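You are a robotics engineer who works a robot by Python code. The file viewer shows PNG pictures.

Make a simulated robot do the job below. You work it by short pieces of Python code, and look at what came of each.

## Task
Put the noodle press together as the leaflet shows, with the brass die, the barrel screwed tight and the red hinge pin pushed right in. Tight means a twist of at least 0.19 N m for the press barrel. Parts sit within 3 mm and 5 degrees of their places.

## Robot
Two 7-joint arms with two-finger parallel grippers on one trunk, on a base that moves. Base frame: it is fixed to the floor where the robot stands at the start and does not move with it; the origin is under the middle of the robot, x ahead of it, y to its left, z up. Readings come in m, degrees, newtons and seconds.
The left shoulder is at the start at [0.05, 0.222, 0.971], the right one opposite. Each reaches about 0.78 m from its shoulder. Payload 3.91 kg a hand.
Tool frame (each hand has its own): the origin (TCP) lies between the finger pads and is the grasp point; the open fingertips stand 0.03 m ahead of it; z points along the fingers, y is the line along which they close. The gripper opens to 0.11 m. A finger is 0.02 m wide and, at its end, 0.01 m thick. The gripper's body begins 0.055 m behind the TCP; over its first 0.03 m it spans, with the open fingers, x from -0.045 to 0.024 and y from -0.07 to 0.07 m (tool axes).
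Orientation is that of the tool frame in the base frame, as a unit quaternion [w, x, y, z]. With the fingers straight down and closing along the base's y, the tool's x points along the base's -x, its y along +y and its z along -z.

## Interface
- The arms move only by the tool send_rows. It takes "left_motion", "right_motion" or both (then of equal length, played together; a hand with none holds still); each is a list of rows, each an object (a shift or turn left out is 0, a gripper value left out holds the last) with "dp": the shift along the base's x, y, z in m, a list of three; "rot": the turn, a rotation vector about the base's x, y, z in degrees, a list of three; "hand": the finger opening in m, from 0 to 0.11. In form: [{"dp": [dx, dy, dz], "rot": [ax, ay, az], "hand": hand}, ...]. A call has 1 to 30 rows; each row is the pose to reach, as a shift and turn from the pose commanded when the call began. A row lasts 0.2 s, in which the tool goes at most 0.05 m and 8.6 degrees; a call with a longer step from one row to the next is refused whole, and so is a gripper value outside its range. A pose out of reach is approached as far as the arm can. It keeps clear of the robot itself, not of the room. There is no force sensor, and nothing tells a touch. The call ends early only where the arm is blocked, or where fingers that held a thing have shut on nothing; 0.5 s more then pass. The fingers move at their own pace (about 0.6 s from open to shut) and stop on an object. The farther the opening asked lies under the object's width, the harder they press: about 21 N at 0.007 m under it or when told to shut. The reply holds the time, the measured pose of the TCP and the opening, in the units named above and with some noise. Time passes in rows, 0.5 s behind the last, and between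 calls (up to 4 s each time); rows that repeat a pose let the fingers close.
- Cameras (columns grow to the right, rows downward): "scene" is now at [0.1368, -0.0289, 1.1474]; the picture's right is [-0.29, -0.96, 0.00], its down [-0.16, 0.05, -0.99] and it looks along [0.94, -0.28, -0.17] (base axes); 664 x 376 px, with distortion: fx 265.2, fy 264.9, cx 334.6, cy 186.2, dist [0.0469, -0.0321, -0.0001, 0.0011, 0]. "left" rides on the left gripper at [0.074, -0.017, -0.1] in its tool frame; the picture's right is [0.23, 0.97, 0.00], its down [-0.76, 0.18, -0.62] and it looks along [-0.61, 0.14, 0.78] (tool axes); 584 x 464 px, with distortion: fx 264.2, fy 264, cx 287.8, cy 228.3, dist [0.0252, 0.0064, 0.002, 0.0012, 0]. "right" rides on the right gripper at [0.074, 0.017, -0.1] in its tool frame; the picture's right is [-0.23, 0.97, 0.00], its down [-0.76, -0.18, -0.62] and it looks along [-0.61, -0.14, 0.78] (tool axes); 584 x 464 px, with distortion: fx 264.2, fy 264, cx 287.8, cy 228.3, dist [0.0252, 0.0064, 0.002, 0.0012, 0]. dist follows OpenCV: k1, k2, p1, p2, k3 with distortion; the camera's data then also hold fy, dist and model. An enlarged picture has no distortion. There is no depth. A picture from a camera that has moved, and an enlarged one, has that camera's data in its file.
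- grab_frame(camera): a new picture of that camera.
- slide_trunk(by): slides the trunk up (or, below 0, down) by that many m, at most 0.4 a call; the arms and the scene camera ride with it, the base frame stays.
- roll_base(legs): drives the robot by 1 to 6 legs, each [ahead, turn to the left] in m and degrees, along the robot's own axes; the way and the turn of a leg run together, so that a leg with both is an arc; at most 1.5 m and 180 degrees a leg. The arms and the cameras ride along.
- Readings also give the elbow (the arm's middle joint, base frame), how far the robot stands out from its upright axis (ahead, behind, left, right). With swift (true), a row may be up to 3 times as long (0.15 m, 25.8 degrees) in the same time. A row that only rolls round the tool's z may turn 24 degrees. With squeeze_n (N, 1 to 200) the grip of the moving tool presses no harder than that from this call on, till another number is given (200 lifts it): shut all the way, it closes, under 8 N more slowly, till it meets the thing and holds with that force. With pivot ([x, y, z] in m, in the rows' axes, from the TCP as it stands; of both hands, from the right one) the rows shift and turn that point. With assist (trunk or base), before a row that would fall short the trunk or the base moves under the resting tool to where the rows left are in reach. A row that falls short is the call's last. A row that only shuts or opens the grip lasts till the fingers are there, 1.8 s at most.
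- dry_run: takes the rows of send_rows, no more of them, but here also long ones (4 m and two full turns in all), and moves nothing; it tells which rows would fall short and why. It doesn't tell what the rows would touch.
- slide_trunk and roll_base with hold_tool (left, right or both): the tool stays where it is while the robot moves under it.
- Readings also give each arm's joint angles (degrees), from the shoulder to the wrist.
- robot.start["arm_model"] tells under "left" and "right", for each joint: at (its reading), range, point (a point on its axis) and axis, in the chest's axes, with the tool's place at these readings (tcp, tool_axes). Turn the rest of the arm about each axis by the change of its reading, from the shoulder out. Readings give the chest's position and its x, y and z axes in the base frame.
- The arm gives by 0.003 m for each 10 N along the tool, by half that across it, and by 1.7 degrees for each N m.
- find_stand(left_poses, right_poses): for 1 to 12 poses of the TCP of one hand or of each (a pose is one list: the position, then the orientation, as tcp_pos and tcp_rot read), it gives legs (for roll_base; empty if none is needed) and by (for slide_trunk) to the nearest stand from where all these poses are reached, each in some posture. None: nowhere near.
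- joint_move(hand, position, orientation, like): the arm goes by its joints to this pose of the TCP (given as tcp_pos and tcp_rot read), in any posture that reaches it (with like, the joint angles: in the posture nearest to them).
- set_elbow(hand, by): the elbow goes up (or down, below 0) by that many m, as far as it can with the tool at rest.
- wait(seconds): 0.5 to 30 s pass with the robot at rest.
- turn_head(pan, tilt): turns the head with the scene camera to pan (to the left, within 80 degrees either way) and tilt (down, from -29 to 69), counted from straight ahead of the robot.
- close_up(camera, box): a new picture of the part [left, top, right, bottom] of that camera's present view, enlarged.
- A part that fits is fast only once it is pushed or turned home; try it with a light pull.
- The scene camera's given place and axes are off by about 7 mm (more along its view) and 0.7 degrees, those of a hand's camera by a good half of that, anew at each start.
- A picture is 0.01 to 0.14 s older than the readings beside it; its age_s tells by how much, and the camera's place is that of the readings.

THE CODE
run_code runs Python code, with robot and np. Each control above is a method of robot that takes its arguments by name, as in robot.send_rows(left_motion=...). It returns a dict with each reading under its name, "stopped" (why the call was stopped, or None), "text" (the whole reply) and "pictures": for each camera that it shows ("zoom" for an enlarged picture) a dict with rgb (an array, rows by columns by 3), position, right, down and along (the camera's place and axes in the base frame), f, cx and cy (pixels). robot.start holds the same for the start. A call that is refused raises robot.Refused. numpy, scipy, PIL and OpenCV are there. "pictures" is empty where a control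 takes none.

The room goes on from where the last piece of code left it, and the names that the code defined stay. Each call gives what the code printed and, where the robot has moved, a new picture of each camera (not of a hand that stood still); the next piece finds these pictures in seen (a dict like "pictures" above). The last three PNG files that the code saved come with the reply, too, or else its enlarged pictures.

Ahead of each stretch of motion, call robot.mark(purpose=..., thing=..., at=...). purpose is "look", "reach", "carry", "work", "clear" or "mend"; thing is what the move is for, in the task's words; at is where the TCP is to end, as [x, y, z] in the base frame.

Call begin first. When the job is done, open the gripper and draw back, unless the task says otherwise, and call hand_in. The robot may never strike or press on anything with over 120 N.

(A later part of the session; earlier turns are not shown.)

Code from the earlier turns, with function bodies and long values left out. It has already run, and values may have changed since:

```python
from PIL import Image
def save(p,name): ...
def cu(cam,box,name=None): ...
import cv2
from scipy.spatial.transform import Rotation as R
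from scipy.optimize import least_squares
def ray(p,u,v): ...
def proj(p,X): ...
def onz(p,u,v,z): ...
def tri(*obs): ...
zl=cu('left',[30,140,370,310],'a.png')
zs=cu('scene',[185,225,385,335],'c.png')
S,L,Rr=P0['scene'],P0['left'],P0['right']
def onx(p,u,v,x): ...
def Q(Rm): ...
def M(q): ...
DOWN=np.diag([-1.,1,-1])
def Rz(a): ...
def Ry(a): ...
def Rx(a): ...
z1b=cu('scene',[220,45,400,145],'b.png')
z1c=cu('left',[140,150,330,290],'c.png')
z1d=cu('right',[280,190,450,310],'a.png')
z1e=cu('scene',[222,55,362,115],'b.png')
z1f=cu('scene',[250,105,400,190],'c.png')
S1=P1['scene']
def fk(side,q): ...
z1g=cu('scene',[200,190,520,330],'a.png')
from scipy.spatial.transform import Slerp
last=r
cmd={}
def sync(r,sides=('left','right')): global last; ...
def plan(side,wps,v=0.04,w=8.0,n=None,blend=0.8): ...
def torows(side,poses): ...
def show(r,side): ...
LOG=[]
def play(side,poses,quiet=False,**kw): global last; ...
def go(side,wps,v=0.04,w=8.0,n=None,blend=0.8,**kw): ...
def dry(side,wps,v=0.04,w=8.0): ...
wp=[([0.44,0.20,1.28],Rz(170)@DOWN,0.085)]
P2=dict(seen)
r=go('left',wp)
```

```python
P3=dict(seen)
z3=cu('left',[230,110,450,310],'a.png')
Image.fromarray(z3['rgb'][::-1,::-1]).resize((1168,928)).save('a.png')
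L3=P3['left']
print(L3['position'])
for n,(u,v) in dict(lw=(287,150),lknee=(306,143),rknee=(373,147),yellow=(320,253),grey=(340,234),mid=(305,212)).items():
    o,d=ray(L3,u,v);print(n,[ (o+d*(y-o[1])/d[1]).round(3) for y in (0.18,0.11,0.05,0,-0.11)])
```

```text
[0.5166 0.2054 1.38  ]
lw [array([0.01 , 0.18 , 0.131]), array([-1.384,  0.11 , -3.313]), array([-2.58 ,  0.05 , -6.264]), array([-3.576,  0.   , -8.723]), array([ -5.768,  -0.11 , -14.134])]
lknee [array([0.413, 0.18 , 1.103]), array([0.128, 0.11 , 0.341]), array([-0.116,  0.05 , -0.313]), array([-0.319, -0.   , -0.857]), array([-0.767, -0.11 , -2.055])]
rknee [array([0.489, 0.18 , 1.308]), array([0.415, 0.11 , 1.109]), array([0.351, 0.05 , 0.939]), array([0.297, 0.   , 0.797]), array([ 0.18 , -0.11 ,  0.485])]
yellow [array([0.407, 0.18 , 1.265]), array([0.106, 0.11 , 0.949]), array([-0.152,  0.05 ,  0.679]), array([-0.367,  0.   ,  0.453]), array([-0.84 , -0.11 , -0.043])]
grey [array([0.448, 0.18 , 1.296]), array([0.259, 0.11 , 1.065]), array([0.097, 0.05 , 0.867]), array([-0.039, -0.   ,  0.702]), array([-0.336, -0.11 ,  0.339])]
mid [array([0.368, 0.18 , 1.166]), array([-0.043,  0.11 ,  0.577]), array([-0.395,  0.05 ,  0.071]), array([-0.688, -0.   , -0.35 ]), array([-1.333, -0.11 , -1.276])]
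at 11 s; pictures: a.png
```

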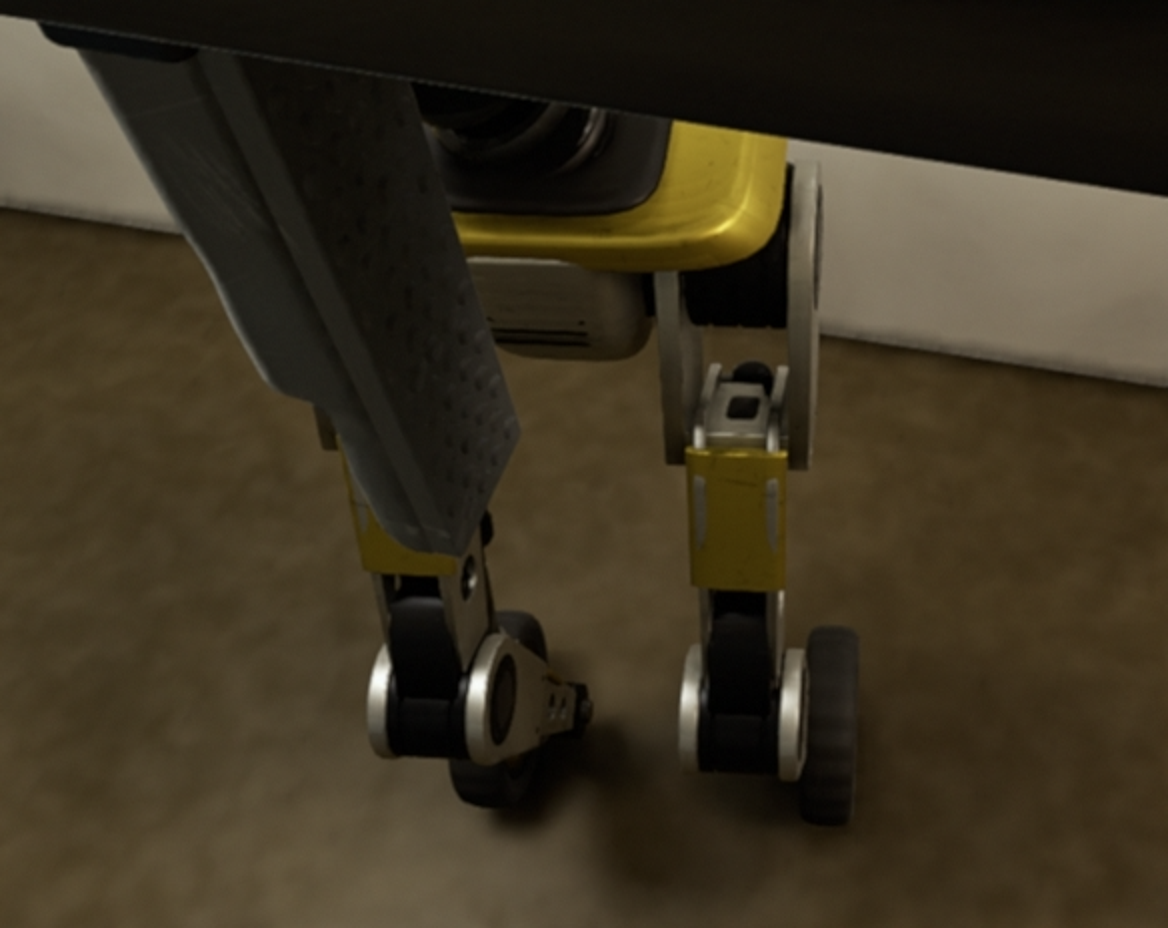

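```python
def ony(p,u,v,y):
    o,d=ray(p,u,v);return o+d*(y-o[1])/d[1]
H,W=z3['rgb'].shape[:2];print(H,W)
fl=lambda x,y:(W-1-x*W/1168,H-1-y*H/928)
for px in (490,505,520):
    t=ony(z3,*fl(px,178),0);print('turret front',t)
    print(' plate front',onz(z3,*fl(560,213),t[2]),'yellow top front',onz(z3,*fl(600,243),t[2]-0.01),'yellow side',onz(z3,*fl(785,170),t[2]-0.03))
    for dz in (0.03,0.06,0.1): print('   yellow silhouette',onz(z3,*fl(640,270),t[2]-dz))
for x in (0.0,0.05,0.1): print('grey bottom',onx(z3,*fl(580,360),x),'side',onx(z3,*fl(650,320),x))
for y in (0.07,0.08,0.09): print('hip inner',ony(z3,*fl(657,300),y),'thigh inner low',ony(z3,*fl(665,463),y), 'right outer', ony(z3,*fl(322,448),-(0.24-y)))
```

```text
462 584
turret front [0.0303 0.     0.9295]
 plate front [0.0551 0.0428 0.9295] yellow top front [0.0661 0.0645 0.9195] yellow side [-0.0176  0.1557  0.8995]
   yellow silhouette [0.0656 0.0833 0.8995]
   yellow silhouette [0.0374 0.0756 0.8695]
   yellow silhouette [-0.0001  0.0655  0.8295]
turret front [0.0099 0.     0.911 ]
 plate front [0.0362 0.0361 0.911 ] yellow top front [0.048  0.0588 0.901 ] yellow side [-0.0382  0.1538  0.881 ]
   yellow silhouette [0.0482 0.0786 0.881 ]
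   yellow silhouette [0.0201 0.0709 0.851 ]
   yellow silhouette [-0.0175  0.0608  0.811 ]
turret front [-0.0122  0.      0.8909]
 plate front [0.0156 0.0289 0.8909] yellow top front [0.0284 0.0527 0.8809] yellow side [-0.0605  0.1517  0.8609]
   yellow silhouette [0.0294 0.0735 0.8609]
   yellow silhouette [0.0012 0.0658 0.8309]
   yellow silhouette [-0.0363  0.0557  0.7909]
grey bottom [0.    0.014 0.739] side [0.     0.0666 0.783 ]
grey bottom [0.05   0.0325 0.801 ] side [0.05   0.08   0.8408]
grey bottom [0.1    0.051  0.8631] side [0.1    0.0934 0.8986]
hip inner [-0.0125  0.07    0.7886] thigh inner low [0.0359 0.07   0.6731] right outer [ 0.0405 -0.17    0.68  ]
hip inner [0.0266 0.08   0.8323] thigh inner low [0.0714 0.08   0.7253] right outer [ 0.0532 -0.16    0.6987]
hip inner [0.0657 0.09   0.876 ] thigh inner low [0.1069 0.09   0.7776] right outer [ 0.0659 -0.15    0.7173]
at 11 s; pictures: none, as the robot has not moved
```

```python
S2=P2['scene']
a=onz(S2,197,43,0.8);b=onz(S2,655,96,0.8);print(a,b,np.degrees(np.arctan2(b[0]-a[0],a[1]-b[1])))
a=onz(z1g,5,64,0.8);b=onz(z1g,660,52.5,0.8);print(a,b,np.degrees(np.arctan2(b[0]-a[0],a[1]-b[1])))
TH=-8.5
U=Rz(TH)@np.array([1.,0,0]);V=Rz(TH)@np.array([0,1.,0]);Z=np.array([0,0,1.])
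def T(u,v,z): return u*U+v*V+z*Z
def toT(p): return np.array([np.dot(p,U),np.dot(p,V),p[2]])
print(toT(a),toT(b),toT(onz(S2,197,43,0.8)),toT(onz(L3,560,8,0.8)),toT(onz(L,200,165,0.8)),toT(onz(Rr,300,223,0.8)))
def simlegs(st,legs,n=10):
    x,y,h=st;out=[]
    for d,a in legs:
        for i in range(n):
            h+=a/n/2;x+=d/n*np.cos(np.radians(h));y+=d/n*np.sin(np.radians(h));h+=a/n/2;out.append((x,y,h))
    return np.array(out)
goal=T(0.362,0.138,0);hd=TH-45
st=last['robot x, y, heading']
f=lambda x:simlegs(st,[[x[0],x[1]],[0.10,hd-st[2]-x[1]]])[-1,:2]-goal[:2]
x=least_squares(f,[0.3,30]).x;legs=[[float(x[0]),float(x[1])],[0.10,float(hd-st[2]-x[1])]];print(goal,legs)
for X,Y,h in simlegs(st,legs,5):
    c=np.array([X,Y,0]);print(toT(c),round(h,1),max(toT(c+Rz(h)@np.array(k))[0] for k in ([.09,.175,0],[.09,-.175,0])).round(3),np.linalg.norm(c[:2]-[0.63,0.26]).round(3))
```

```text
[0.6288 0.3163 0.8   ] [ 0.4834 -0.6834  0.8   ] -8.274706362746135
[0.615 0.228 0.8  ] [ 0.4987 -0.5423  0.8   ] -8.580617082412443
[0.5745 0.3164 0.8   ] [ 0.5734 -0.4626  0.8   ] [0.5752 0.4058 0.8   ] [ 0.5684 -0.1561  0.8   ] [0.581  0.0522 0.8   ] [ 0.5845 -0.1387  0.8   ]
[0.3784 0.083  0.    ] [[0.3101280531559269, 36.529343181631404], [0.1, -90.0293431816314]]
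[0.0602 0.0137 0.    ] 7.3 0.194 0.623
[0.1187 0.0344 0.    ] 14.6 0.27 0.563
[0.1741 0.0623 0.    ] 21.9 0.34 0.501
[0.2255 0.097  0.    ] 29.2 0.404 0.439
[0.272 0.138 0.   ] 36.5 0.459 0.378
[0.2882 0.1498 0.    ] 18.5 0.448 0.358
[0.3072 0.156  0.    ] 0.5 0.424 0.339
[0.3272 0.156  0.    ] -17.5 0.443 0.323
[0.3462 0.1498 0.    ] -35.5 0.506 0.311
[0.3624 0.1381 0.    ] -53.5 0.55 0.307
at 11 s; pictures: none, as the robot has not moved
```

```python
robot.mark(purpose='reach',thing='brass die',at=[1.14,0.01,0.835])
r=robot.roll_base(legs=legs);print(r['text'])
r=robot.turn_head(pan=35,tilt=45);sync(r)
cmd['left'][2]=0.085
print(toT(np.array(r['chest position'])))
```

```text
t: 16.7
left_tcp_pos: [0.8008, -0.152, 1.2802]
left_tcp_rot: [0.001, 0.849, -0.529, 0.001]
left_grip_width: 0.0861
left_joint angles: [149.0, 27.2, -128.3, 73.8, -41.3, 101.4, 23.5]
left_elbow: [0.7754, 0.128, 1.3964]
right_tcp_pos: [0.3978, -0.2578, 1.3585]
right_tcp_rot: [0.0, 0.45, 0.893, 0.0]
right_grip_width: 0.1095
right_joint angles: [163.9, 36.4, -113.5, 89.1, -32.1, 115.2, -126.4]
right_elbow: [0.1451, -0.2456, 1.4112]
trunk travel left (down, up): [-0.414, 0.069]
robot x, y, heading: [0.3782, 0.0822, -53.7]
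stands out: [0.542, 0.293, 0.419, 0.457]
chest position: [0.3777, 0.0835, 1.1713]
chest axes: [[0.5937, -0.8047, -0.0001], [0.8047, 0.5937, 0.0001], [0.0, -0.0001, 1.0]]
head pan, tilt: [0.0, 68.8]
[0.3613 0.1385 1.1713]
at 18 s; pictures: scene, right, left
```

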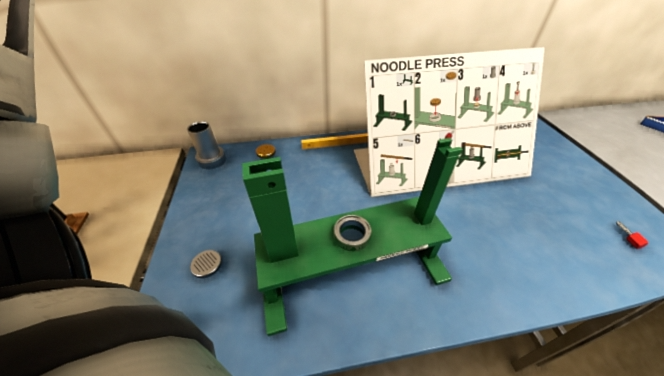

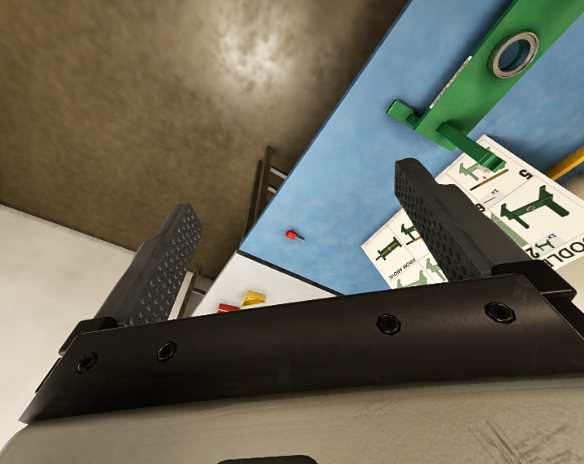

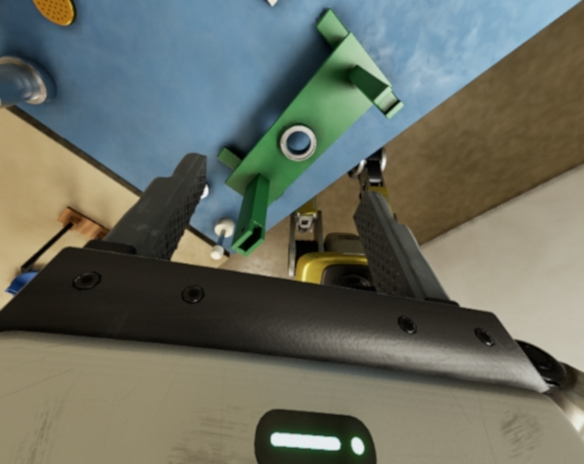

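```python
P4=dict(seen)
def big(p,name,k=2,gamma=1.0):
    im=(255*(p['rgb']/255.)**gamma).astype(np.uint8)
    Image.fromarray(cv2.resize(im,None,fx=k,fy=k,interpolation=cv2.INTER_CUBIC)).save(name)
z4s=cu('scene',[230,130,480,300]);big(z4s,'a.png')
z4l=cu('left',[200,20,420,265]);big(z4l,'b.png')
z4r=cu('right',[380,0,584,180]);big(z4r,'c.png')
```

```text
at 18 s; pictures: a.png, b.png, c.png
```

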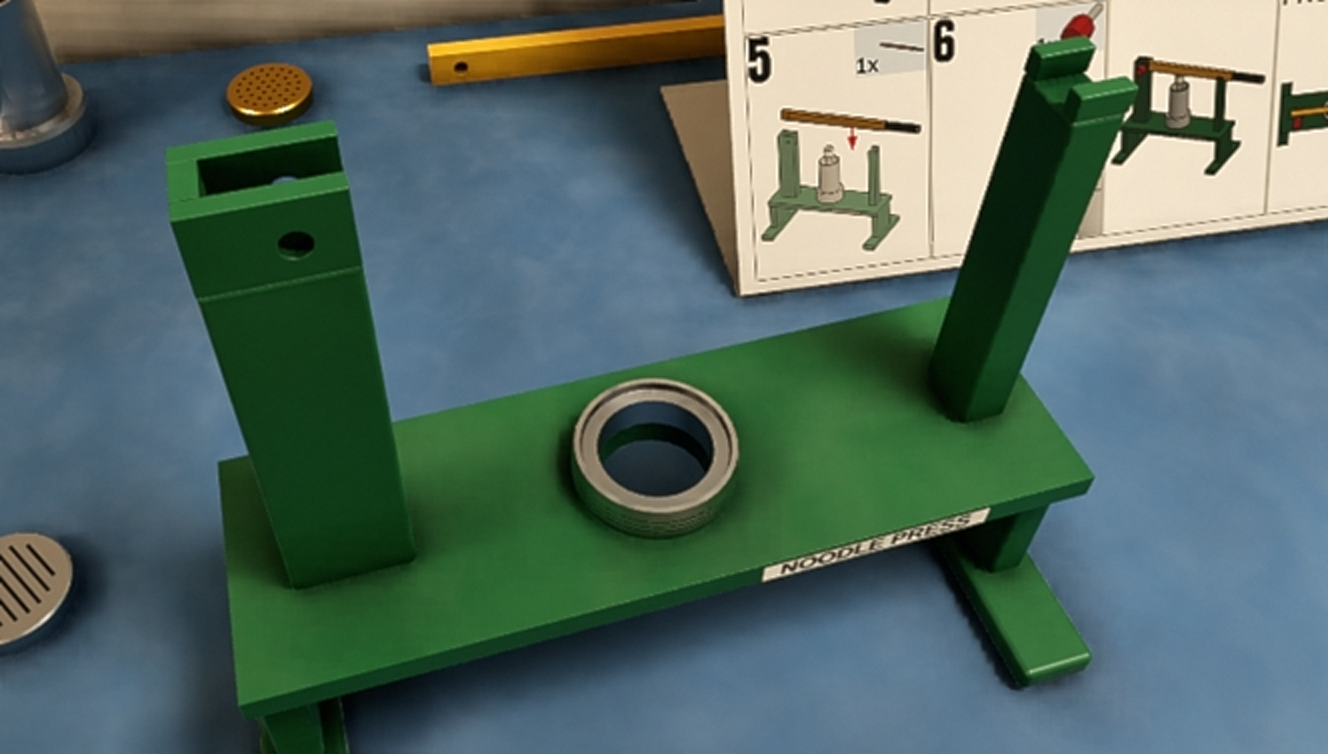

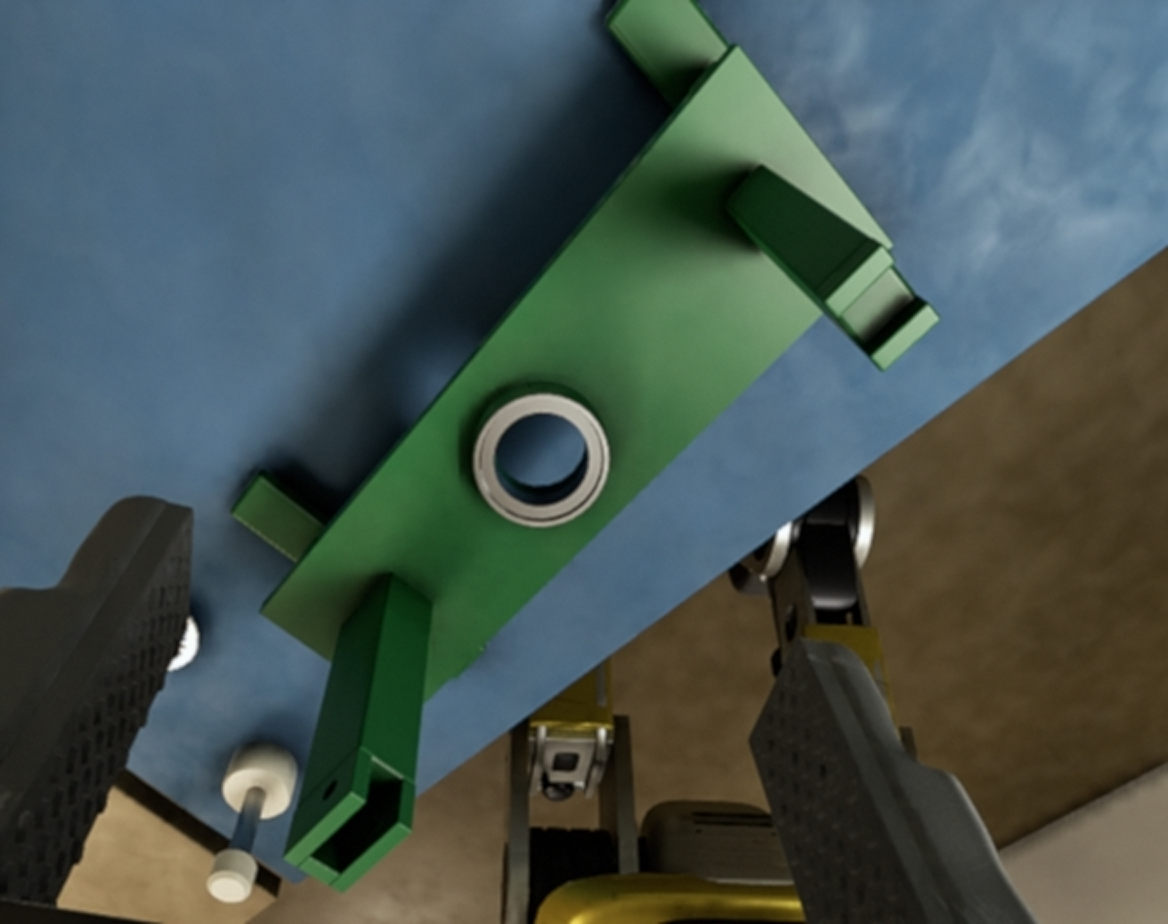

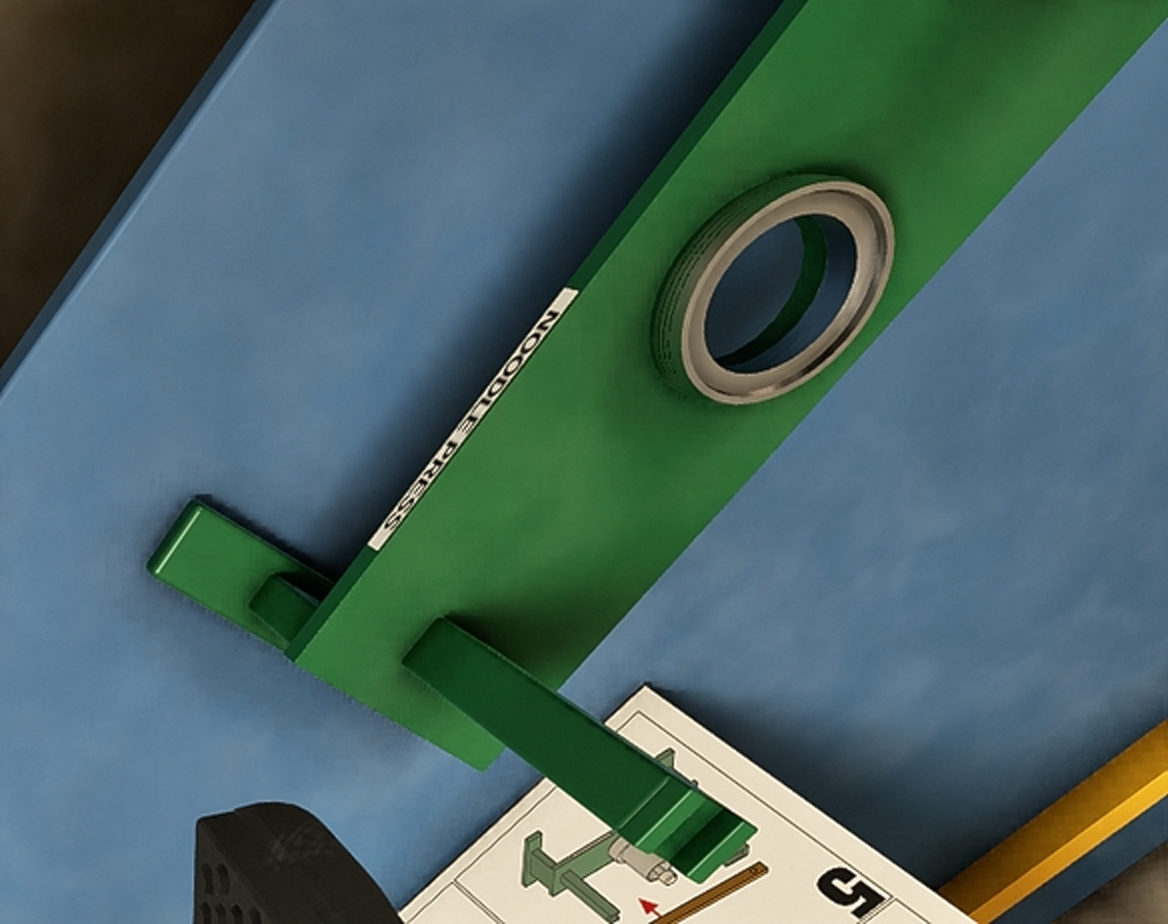

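```python
for i in range(4):
    r=robot.grab_frame(camera='left');p=r['pictures']['left'];print(p['position'],p['along'],r.get('left_tcp_pos'),r.get('t'))
print(r.keys())
h2=lambda x,y,k=2:((x+.5)/k-.5,(y+.5)/k-.5)
OBS=[] # (cam, shot id, picture, name, u, v, sigma)
def add(cam,shot,p,d,k=1,s=0.7):
    for n,(x,y) in d.items(): OBS.append((cam,shot,p,n,*h2(x,y,k),s))
add('scene','s4',z4s,dict(bBL=(218,463),bFL=(239,706),bFR=(1094,477),pBL=(165,151),pBR=(335,120),pFR=(348,188),pFL=(171,222),hF=(296,244),sFL=(1081,98),sFR=(1138,88),sBL=(1031,44),sBR=(1088,36),ring=(656,444),die=(269.5,88),levH=(461,67),leafBL=(739,292)),2)
add('left','l4',z4l,dict(bBL=(262,611),bBR=(736,46),bFR=(892,246),pBL=(284,858),pFL=(342,892),pFR=(412,830),pBR=(353,793),hB=(330,789),sFL=(883,369),sFR=(939,319),sBL=(826,300),sBR=(882,247),ring=(541,462),cap=(231,885)),2)
add('right','r4',z4r,dict(bFR=(297,662),bBR=(483,771),sBL=(696,882),sBR=(757,830),sFL=(637,846),sFR=(697,791),leafBL=(643,686)),2,1.0)
add('scene','s1',z1f,dict(bBL=(52,73),bFL=(42,169),bFR=(612,126),ring=(323,72)))
add('scene','s1',z1e,dict(pBL=(154,41),pBR=(254,37),pFR=(255,62),pFL=(150,66),hF=(222,98),levH=(439,217)))
add('left','l1',z1c,dict(bFL=(334,153),bBL=(314,245),pFR=(198,318),pFL=(263,330),pBL=(256,359),pBR=(193,347),hF=(224,306),cap=(511,224)),1,1.0)
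add('right','r1',z1d,dict(bFR=(60,193),bBR=(79,281),ring=(274,226)),1,1.0)
add('scene','s0',zs,dict(bFL=(70,137),bFR=(580,86),bBL=(100,73),ring=(335,54)),1,1.0)
add('left','l0',zl,dict(bFL=(352,272),bFR=(32,209),cap=(483,324)),1,1.0)
FP=dict(x=0.729,y=-0.09,yaw=-3,hd=0.045,bl=0.165,br=-0.165,zb=0.9,pd=0.015,pl=0.14,pr=0.095,zp=1.087,hb=0.11,hz=1.068,sd=0.015,sl=-0.125,sr=-0.145,zs=1.07,zr=0.92)
FREE=dict(die=[1.145,0.01,0.81],levH=[1.128,-0.11,0.812],leafBL=[0.9,-0.21,0.805],cap=[0.71,0.23,0.93])
def fpt(F,n):
    if n=='ring': l=(0,0,F['zr'])
    elif n in('hF','hB'): l=(F['pd']*(1 if n[1]=='B' else -1),F['hb'],F['hz'])
    else:
        d,le,ri,z={'b':('hd','bl','br','zb'),'p':('pd','pl','pr','zp'),'s':('sd','sl','sr','zs')}[n[0]]
        l=(F[d]*(1 if n[1]=='B' else -1),F[le] if n[2]=='L' else F[ri],F[z])
    return np.array([F['x'],F['y'],0])+Rz(F['yaw'])@np.array(l)
CAL={c:np.zeros(6) for c in('scene','left','right')}
def corr(p,e):
    A=np.array([p['right'],p['down'],p['along']]).T
    uu,_,vv=np.linalg.svd(A);A=uu@vv
    q=dict(p);q['position']=np.array(p['position'])+A@e[:3]*1e-3
    B=A@R.from_rotvec(e[3:],degrees=True).as_matrix();q['right'],q['down'],q['along']=B.T
    return q
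def C(cam,p): return corr(p,CAL[cam])
SH={}
def bundle(verbose=True):
    shots=sorted({o[1] for o in OBS});fk_=list(FP);fr=list(FREE);cams=list(CAL)
    x0=np.concatenate([[FP[k] for k in fk_],np.ravel([FREE[k] for k in fr]),np.ravel([CAL[c] for c in cams]),np.ravel([SH.get(s,np.zeros(6)) for s in shots])])
    def un(x):
        i=len(fk_);F=dict(zip(fk_,x[:i]));G={k:x[i+3*j:i+3*j+3] for j,k in enumerate(fr)};i+=3*len(fr)
        Cc={c:x[i+6*j:i+6*j+6] for j,c in enumerate(cams)};i+=18
        return F,G,Cc,{s:x[i+6*j:i+6*j+6] for j,s in enumerate(shots)}
    groups={}
    for o in OBS: groups.setdefault(id(o[2]),[]).append(o)
    def res(x):
        F,G,Cc,Sh=un(x);out=[];pt={}
        for g in groups.values():
            q=corr(g[0][2],Cc[g[0][0]]+Sh[g[0][1]])
            for o in g:
                if o[3] not in pt: pt[o[3]]=G[o[3]] if o[3] in G else fpt(F,o[3])
            uv=proj(q,np.array([pt[o[3]] for o in g]))
            out.append(((uv-np.array([o[4:6] for o in g]))/np.array([o[6] for o in g])[:,None]).ravel())
        for c in cams: out.append(Cc[c]/(np.array([4,4,7,.5,.5,.5])*(1 if c=='scene' else .6)))
        for s in shots: out.append(Sh[s]/np.array([.4,.4,.4,.06,.06,.06]))
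        return np.concatenate(out)
    s=least_squares(res,x0,x_scale='jac',loss='soft_l1',f_scale=2,max_nfev=25);F,G,Cc,Sh=un(s.x)
    FP.update(F);FREE.update(G);CAL.update(Cc);SH.update(Sh)
    sd=np.sqrt(np.diag(np.linalg.pinv(s.jac.T@s.jac)));Fs,Gs,Cs,_=un(sd)
    if verbose:
        print({k:(round(float(v),4),round(float(Fs[k]),4)) for k,v in F.items()})
        for k in G: print(k,G[k],Gs[k])
        for c in cams: print(c,Cc[c].round(2),Cs[c].round(2))
        rr=res(s.x);i=0
        for g in groups.values():
            e=rr[i:i+2*len(g)].reshape(-1,2);i+=2*len(g)
            print(g[0][1],'rms',np.sqrt((e**2).mean()).round(2),[(o[3],x.round(1)) for o,x in zip(g,e) if abs(x).max()>2],Sh[g[0][1]].round(2))
bundle()
```

```text
[ 0.8477 -0.2092  1.3807] [-0.3967  0.4797 -0.7826] None None
[ 0.8477 -0.2092  1.3807] [-0.3967  0.4797 -0.7826] None None
[ 0.8477 -0.2092  1.3807] [-0.3967  0.4797 -0.7826] None None
[ 0.8477 -0.2092  1.3807] [-0.3967  0.4797 -0.7826] None None
dict_keys(['stopped', 'text', 'taken', 'pictures'])
{'x': (0.7249, 0.0007), 'y': (-0.0908, 0.0008), 'yaw': (-2.1936, 0.1321), 'hd': (0.0499, 0.0002), 'bl': (0.1592, 0.0005), 'br': (-0.1596, 0.0005), 'zb': (0.9145, 0.0018), 'pd': (0.0142, 0.0002), 'pl': (0.1379, 0.0005), 'pr': (0.0942, 0.0005), 'zp': (1.0934, 0.0017), 'hb': (0.1099, 0.0005), 'hz': (1.0783, 0.0017), 'sd': (0.0139, 0.0002), 'sl': (-0.1238, 0.0006), 'sr': (-0.1414, 0.0006), 'zs': (1.0754, 0.0017), 'zr': (0.9321, 0.0018)}
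die [0.7193 0.0175 1.1244] [0.0008 0.0008 0.0012]
levH [ 1.1128 -0.1103  0.8314] [0.0054 0.0013 0.0035]
leafBL [ 0.8748 -0.2035  0.8237] [0.0031 0.0016 0.0039]
cap [0.7002 0.2249 0.9395] [0.001  0.001  0.0021]
scene [ 1.89 -4.22  0.39  0.37 -0.08 -0.16] [1.17 1.46 1.44 0.1  0.12 0.1 ]
left [-0.68 -1.58 -0.28 -0.1   0.22 -0.23] [1.16 1.44 1.86 0.13 0.12 0.12]
right [-2.71 -1.48 -4.25  0.22  0.12 -0.19] [2.2  2.17 2.32 0.18 0.18 0.17]
s4 rms 1.08 [('sFL', array([ 3.2, -0.6])), ('sBL', array([2.7, 1.1])), ('sBR', array([-3. ,  0.4]))] [ 0.11  0.16 -0.   -0.01  0.01 -0.01]
l4 rms 0.76 [] [-0.01 -0.06 -0.08  0.   -0.   -0.02]
r4 rms 20.54 [('sBL', array([ 24.9, -28.1])), ('sBR', array([-31.2,  22.4])), ('sFL', array([ 21.7, -29.5])), ('sFR', array([-33.5,  23.5]))] [-0.12 -0.04 -0.05  0.01 -0.01 -0.01]
s1 rms 0.52 [] [ 0.01 -0.14  0.04  0.01  0.02  0.02]
s1 rms 1.3 [('pFR', array([-2.7, -2.4]))] [ 0.01 -0.14  0.04  0.01  0.02  0.02]
l1 rms 0.71 [] [-0.07  0.14 -0.06 -0.03 -0.01 -0.  ]
r1 rms 0.35 [] [ 0.06 -0.    0.02  0.    0.02  0.  ]
s0 rms 0.68 [] [-0.1  -0.06 -0.04  0.   -0.03 -0.  ]
l0 rms 0.71 [] [ 0.06 -0.13  0.14  0.02  0.02  0.01]
at 18 s; pictures: none, as the robot has not moved
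```

```python
sw=dict(sBL='sBR',sBR='sBL',sFL='sFR',sFR='sFL')
OBS=[(o[0],o[1],o[2],sw.get(o[3],o[3]) if o[1]=='r4' else o[3],*o[4:]) for o in OBS]
z4a=cu('scene',[180,110,380,175]);big(z4a,'a.png')
z4b=cu('left',[0,0,110,115]);big(z4b,'b.png')
z4c=cu('scene',[320,208,386,256]);big(z4c,'c.png')
```

```text
at 18 s; pictures: a.png, b.png, c.png
```

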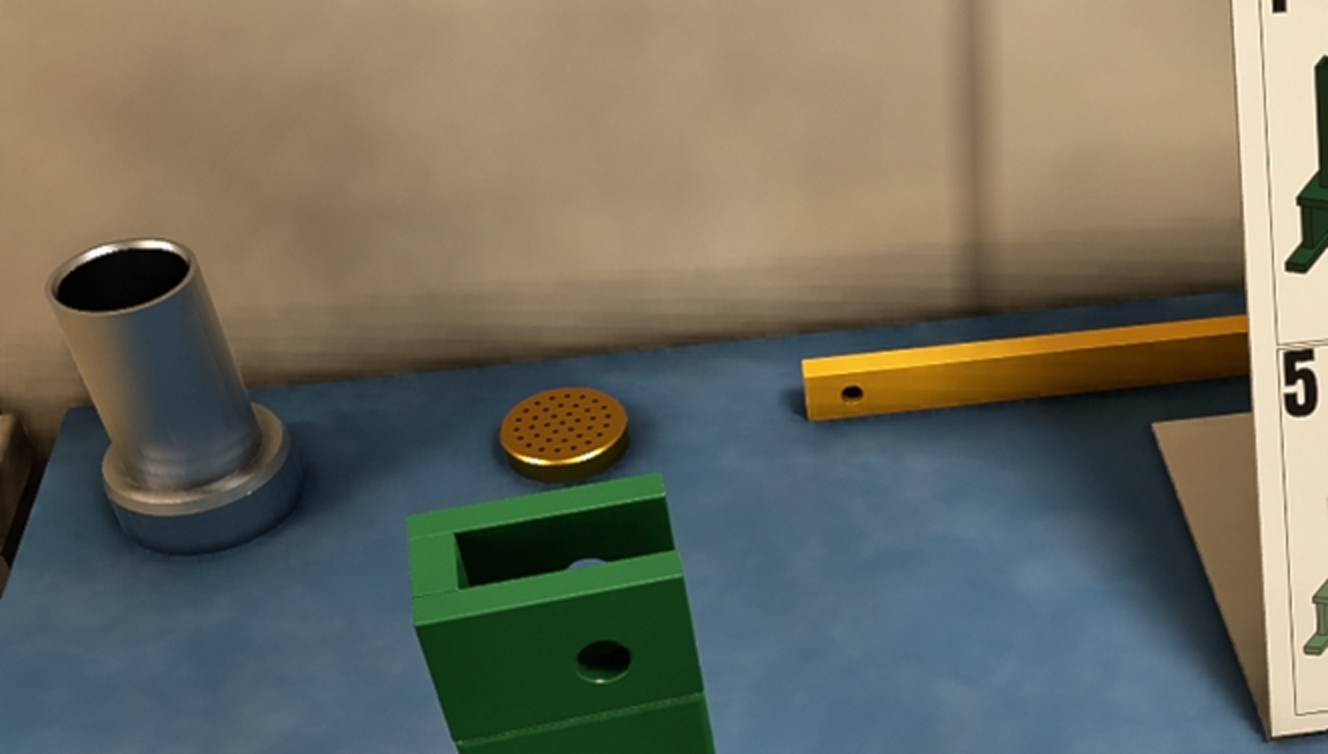

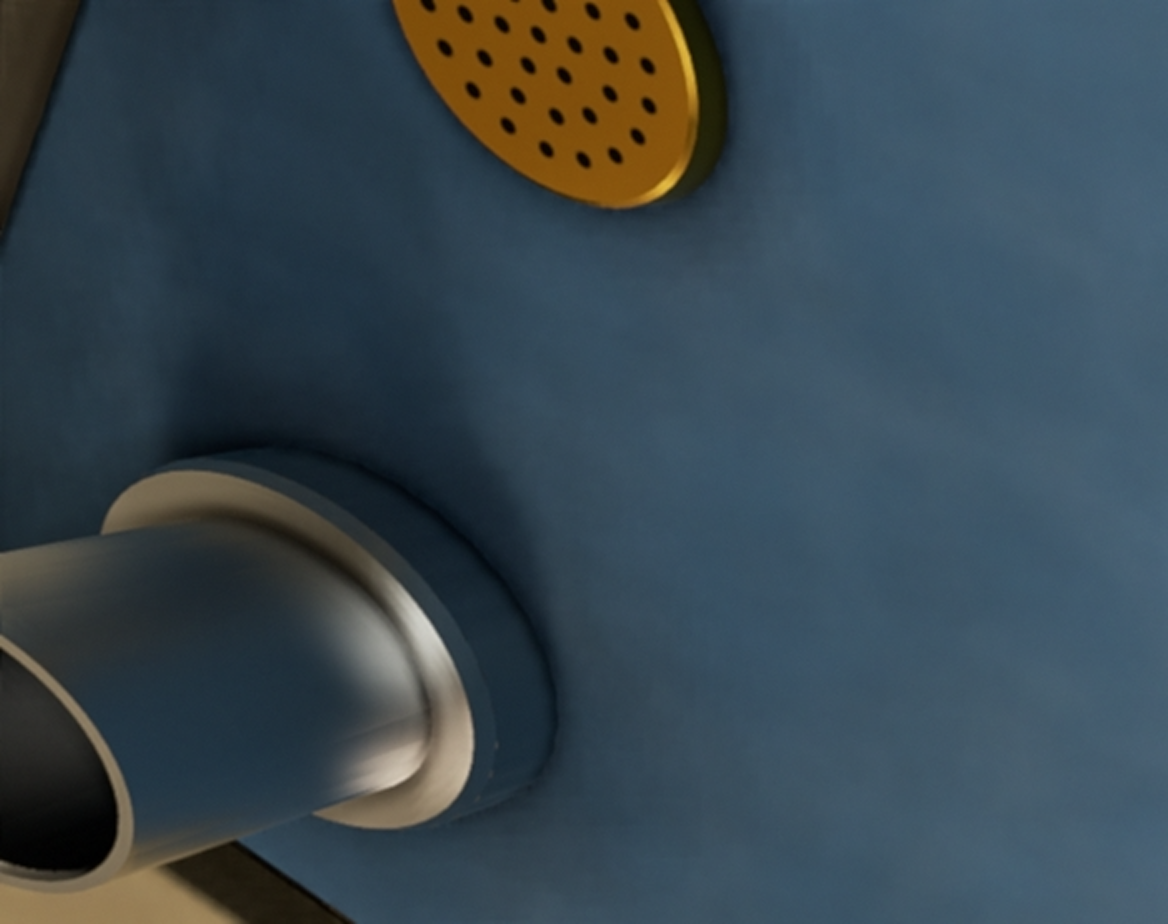

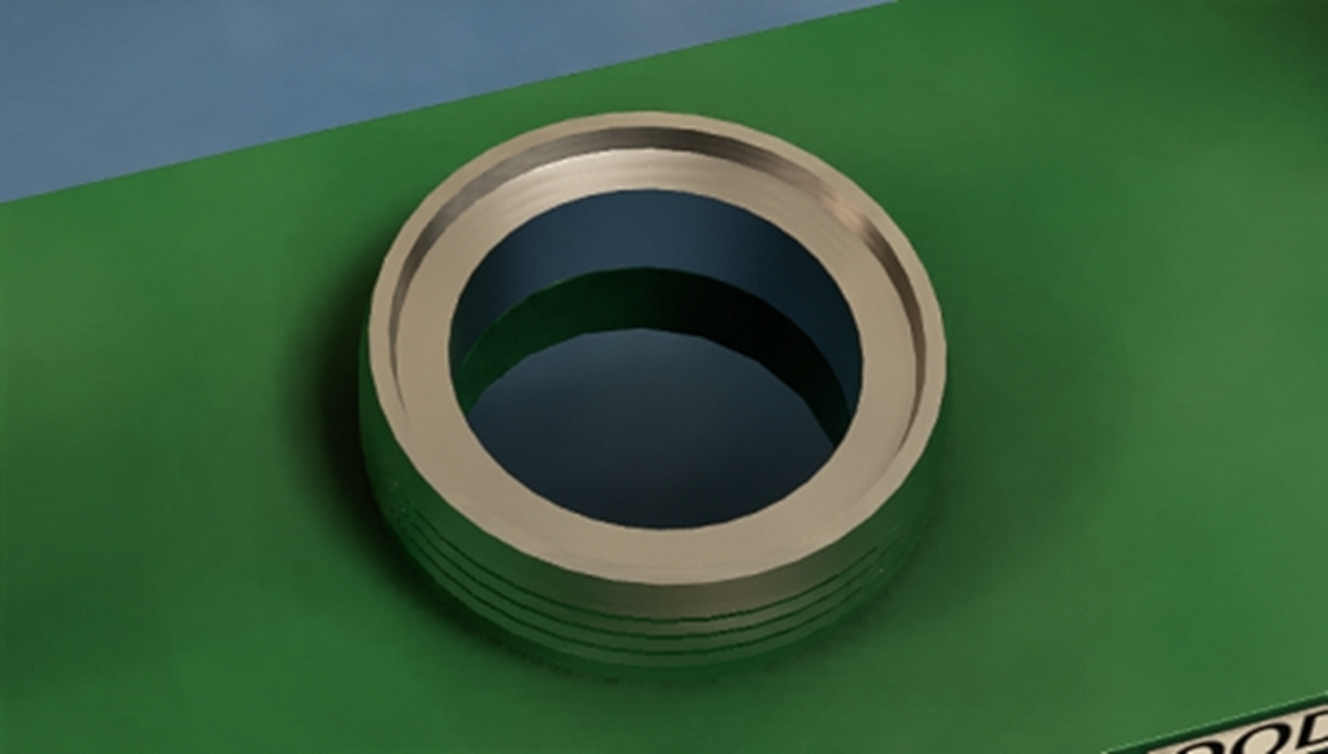

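```python
add('scene','s4',z4a,dict(die=(564,423),levH=(852,393),hF=(604,662),pBL=(407,517),pBR=(661,474),pFR=(682,572),pFL=(416,625),leafBL=(1268,737)),2)
add('left','l4',z4b,dict(die=(538,34)),2,1.0)
FREE['die']=np.array([1.13,0.01,0.82])
bundle()
def circ(p,pts,z,k=2):
    X=np.array([onz(p,*h2(x,y,k),z)[:2] for x,y in pts])
    s=least_squares(lambda c:np.linalg.norm(X-c[:2],axis=1)-c[2],[*X.mean(0),0.02]);return s.x.round(4),np.abs(s.fun).max().round(4)
q=C('scene',z4c);zr=FP['zr']
print('ring outer',circ(q,[(369,335),(648,111),(947,355),(665,585),(440,180),(870,505)],zr))
print('ring recess',circ(q,[(388,335),(650,126),(927,355),(900,455),(405,410)],zr))
for d in(.002,.003,.004):
    print(d,'floor edge',circ(q,[(398,350),(650,148),(916,370),(480,205),(830,215)],zr-d),'bore',circ(q,[(448,355),(650,189),(863,365),(660,529)],zr-d))
q=C('scene',z4a);zd=FREE['die'][2]
print('die top',circ(q,[(499,434),(573,387),(629,418),(555,464)],zd))
for d in(.008,.01,.012,.014): print(d,onz(q,*h2(563,483),zd-d),np.linalg.norm((onz(q,*h2(563,483),zd-d)-FREE['die'])[:2]),np.linalg.norm((onz(C('left',z4b),*h2(722,75),zd-d)-FREE['die'])[:2]))
ql=C('left',z4b)
print('die top L',circ(ql,[(394,5),(480,145),(615,209),(697,110),(670,5)],zd))
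for z in (.9,.91,.92): print(z,circ(q,[(48,285),(143,238),(196,263),(100,316)],z),circ(ql,[(5,637),(90,713),(133,820),(60,893)],z))
for z in (.805,.81,.815): print(z,circ(q,[(130,538),(190,554),(260,535),(302,482)],z),circ(ql,[(300,450),(430,505),(520,600),(557,710),(535,778)],z))
```

```text
{'x': (0.7244, 0.0007), 'y': (-0.091, 0.0007), 'yaw': (-2.3463, 0.1253), 'hd': (0.0499, 0.0002), 'bl': (0.1597, 0.0005), 'br': (-0.1598, 0.0005), 'zb': (0.9149, 0.0017), 'pd': (0.0142, 0.0001), 'pl': (0.138, 0.0005), 'pr': (0.0942, 0.0004), 'zp': (1.0944, 0.0016), 'hb': (0.11, 0.0005), 'hz': (1.0788, 0.0017), 'sd': (0.0137, 0.0002), 'sl': (-0.123, 0.0005), 'sr': (-0.142, 0.0006), 'zs': (1.0766, 0.0017), 'zr': (0.9325, 0.0018)}
die [1.1328 0.0128 0.8315] [0.0017 0.0012 0.0026]
levH [ 1.1158 -0.1106  0.8305] [0.0042 0.0013 0.003 ]
leafBL [ 0.8773 -0.2047  0.8195] [0.0029 0.0016 0.0037]
cap [0.7006 0.2249 0.9402] [0.001  0.001  0.0021]
scene [ 2.86 -4.14 -1.33  0.4  -0.15 -0.1 ] [1.03 1.42 1.38 0.1  0.1  0.09]
left [-0.19 -0.79 -1.06 -0.09  0.18 -0.06] [1.12 1.35 1.84 0.12 0.12 0.11]
right [-4.08 -5.73 -0.46 -0.07  0.27 -0.13] [2.23 2.1  1.91 0.15 0.18 0.16]
s4 rms 0.82 [('leafBL', array([-0.5,  2.4]))] [ 0.09  0.07 -0.05  0.01 -0.02 -0.01]
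l4 rms 0.77 [] [-0.   -0.06 -0.06  0.01 -0.   -0.01]
r4 rms 1.01 [('sBR', array([2.1, 0.1])), ('sFL', array([-2.6, -0.4]))] [-0.06 -0.18  0.01  0.02  0.02 -0.02]
s1 rms 0.68 [] [-0.04  0.01  0.04 -0.03  0.02  0.01]
s1 rms 1.49 [('pFR', array([-3. , -2.9]))] [-0.04  0.01  0.04 -0.03  0.02  0.01]
l1 rms 0.73 [('pFR', array([-2.1, -0.2]))] [-0.08  0.18 -0.07 -0.04 -0.02 -0.  ]
r1 rms 0.4 [] [-0.02  0.07 -0.02 -0.02 -0.01  0.01]
s0 rms 0.74 [] [-0.03 -0.12  0.01  0.02 -0.01 -0.  ]
l0 rms 0.71 [] [ 0.08 -0.14  0.12  0.03  0.03  0.01]
s4 rms 0.83 [('pFR', array([1. , 2.3]))] [ 0.09  0.07 -0.05  0.01 -0.02 -0.01]
l4 rms 0.43 [] [-0.   -0.06 -0.06  0.01 -0.   -0.01]
ring outer (array([ 0.7248, -0.0911,  0.0303]), np.float64(0.0005))
ring recess (array([ 0.7244, -0.0913,  0.0283]), np.float64(0.0001))
0.002 floor edge (array([ 0.7238, -0.091 ,  0.0272]), np.float64(0.0004)) bore (array([ 0.7239, -0.0909,  0.0219]), np.float64(0.0))
0.003 floor edge (array([ 0.7244, -0.0913,  0.0273]), np.float64(0.0004)) bore (array([ 0.7245, -0.0912,  0.0219]), np.float64(0.0))
0.004 floor edge (array([ 0.7251, -0.0916,  0.0274]), np.float64(0.0004)) bore (array([ 0.7252, -0.0915,  0.022 ]), np.float64(0.0))
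die top (array([1.1314, 0.0124, 0.0274]), np.float64(0.0001))
0.008 [1.1018 0.0185 0.8235] 0.03143913697776197 0.028440861638847265
0.01 [1.1045 0.0185 0.8215] 0.028852455755006168 0.027274951671095494
0.012 [1.1071 0.0185 0.8195] 0.026274989513332007 0.026111725979609923
0.014 [1.1097 0.0185 0.8175] 0.023709743701689937 0.024951559984917902
die top L (array([1.1318, 0.0128, 0.0269]), np.float64(0.0003))
0.9 (array([1.1925, 0.1692, 0.0287]), np.float64(0.0004)) (array([1.1612, 0.181 , 0.0286]), np.float64(0.0006))
0.91 (array([1.1745, 0.1654, 0.0279]), np.float64(0.0004)) (array([1.1547, 0.1728, 0.028 ]), np.float64(0.0005))
0.92 (array([1.1564, 0.1615, 0.0272]), np.float64(0.0003)) (array([1.1482, 0.1647, 0.0274]), np.float64(0.0005))
0.805 (array([1.1641, 0.1638, 0.0373]), np.float64(0.0002)) (array([1.1504, 0.1677, 0.0367]), np.float64(0.0003))
0.81 (array([1.1572, 0.1623, 0.0369]), np.float64(0.0002)) (array([1.1478, 0.1645, 0.0363]), np.float64(0.0003))
0.815 (array([1.1502, 0.1608, 0.0365]), np.float64(0.0002)) (array([1.1451, 0.1612, 0.036 ]), np.float64(0.0003))
at 18 s; pictures: none, as the robot has not moved
```

```python
q=C('scene',z4a)
print('back edge',toT(onz(q,*h2(700,346),0.82)),toT(onz(q,*h2(350,379),0.82)),toT(onz(q,*h2(1200,295),0.82)))
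o1,d1=ray(q,*h2(965,150));o2,d2=ray(C('scene',z1b),418,100)
t=np.linalg.solve(np.array([d1[:2],-d2[:2]]).T,(o2-o1)[:2]);print('wall',toT(o1+t[0]*d1))
print('die',toT(FREE['die']),'lever',toT(onz(q,*h2(808,421),0.82)),toT(onz(q,*h2(1247,376),0.82)),'plate',toT(onz(q,*h2(1152,424),0.823)))
print('leafTL',toT(tri((C('scene',P4['scene']),363,61),(C('scene',S1),351,18))[0]))
def ori(yaw,tilt=0,roll=0): return Rz(yaw)@Rx(roll)@Ry(-tilt)@DOWN
Rd=ori(-4,6)
die=np.array([1.132,0.0128,0.82])
tip=lambda p,Rm:np.array(p,float)-0.03*Rm[:,2]
wp=[([1.04,0.02,1.13],ori(25,6),0.08),(tip(die+[-0.012,0,0.075],Rd),Rd,0.075)]
d=dry('left',wp+[(tip(die+[0,0,0.003],Rd),Rd,None)])
```

```text
back edge [1.1833 0.1202 0.82  ] [1.1848 0.2777 0.82  ] [ 1.1844 -0.1186  0.82  ]
wall [ 1.2793 -0.0196  0.855 ]
die [1.1184 0.1801 0.8315] lever [1.1169 0.0759 0.82  ] [ 1.116  -0.1234  0.82  ] plate [ 1.0845 -0.0718  0.823 ]
leafTL [ 1.0285 -0.0656  1.0907]
every row is in reach
at 18 s; pictures: scene
```

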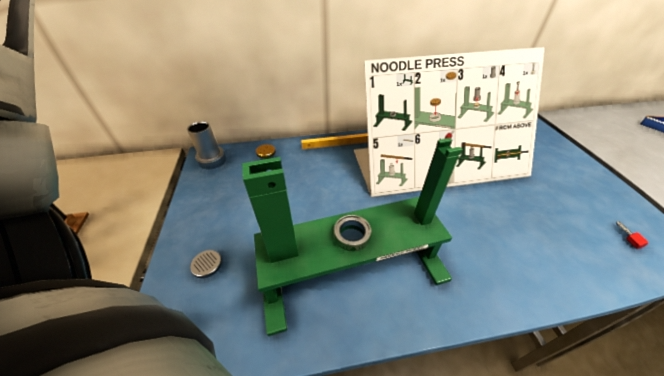

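```python
robot.mark(purpose='reach',thing='brass die',at=[1.129,0.013,0.853])
r=go('left',wp,blend=2.0)
```

```text
t 22.3 left [1.1144 0.0123 0.9263] err mm [-2.5 -0.7  1.5] deg [ 0.19 -0.32  0.22] grip 0.0769 q [  99.5   60.9 -120.8   55.8  -77.7   69.8 -137.4] elbow [0.8829 0.1971 1.1879] chest z 1.1711
at 22 s; pictures: scene, left
```

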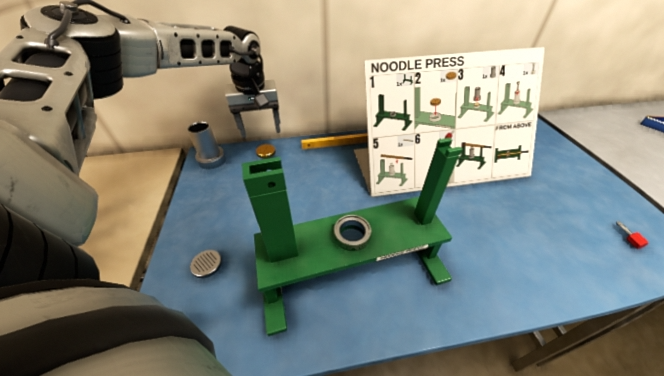

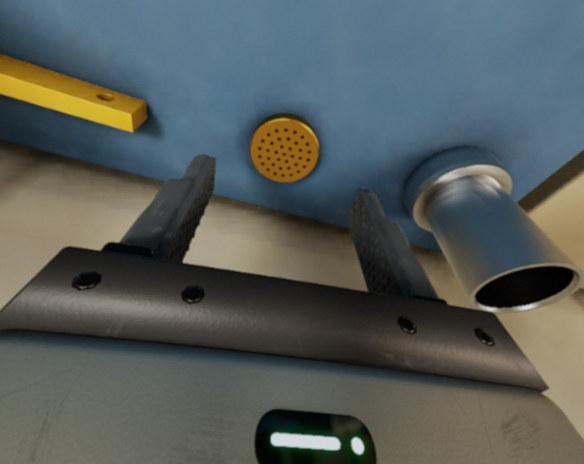

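```python
P5=dict(seen);r5=last
def toolpose(side,p):
    """tool pose from a hand picture's given camera pose"""
    return None
z5a=cu('left',[180,95,400,235]);
def draw(p,pts,name,k=2,polys=(),gamma=1.0):
    im=(255*(p['rgb']/255.)**gamma).astype(np.uint8)
    im=cv2.resize(im,None,fx=k,fy=k,interpolation=cv2.INTER_CUBIC).copy()
    for X in pts:
        u,v=(proj(p,X)[0]+.5)*k-.5;cv2.circle(im,(int(round(u*16)),int(round(v*16))),40,(255,0,0),-1,cv2.LINE_AA,4)
    for P in polys:
        uv=(proj(p,np.array(P))+.5)*k-.5;cv2.polylines(im,[np.round(uv*16).astype(np.int32)],False,(255,0,255),1,cv2.LINE_AA,4)
    Image.fromarray(im).save(name)
def tips(r,side):
    p=np.array(r[side+'_tcp_pos']);Rm=M(r[side+'_tcp_rot']);w=r[side+'_grip_width']/2
    return [p+Rm@np.array([x,y,0.03]) for x in(-.01,.01) for y in(-w,w)]
def ring(c,rad,n=60): return [np.array(c)+rad*np.array([np.cos(t),np.sin(t),0]) for t in np.linspace(0,2*np.pi,n)]
draw(C('left',z5a),tips(last,'left')+[FREE['die']],'a.png',polys=[ring(FREE['die'],.027)],gamma=0.7)
z5b=cu('scene',[205,90,325,168]);draw(C('scene',z5b),tips(last,'left'),'b.png',gamma=0.8)
z5c=cu('left',[0,30,170,160]);big(z5c,'c.png')
print(P5['left']['position'],last['pictures']['left']['position'] if 'left' in last['pictures'] else None,z5a['position'])
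```

```text
[1.0296 0.0008 1.0173] None [1.0296 0.0008 1.0173]
at 22 s; pictures: a.png, b.png, c.png
```

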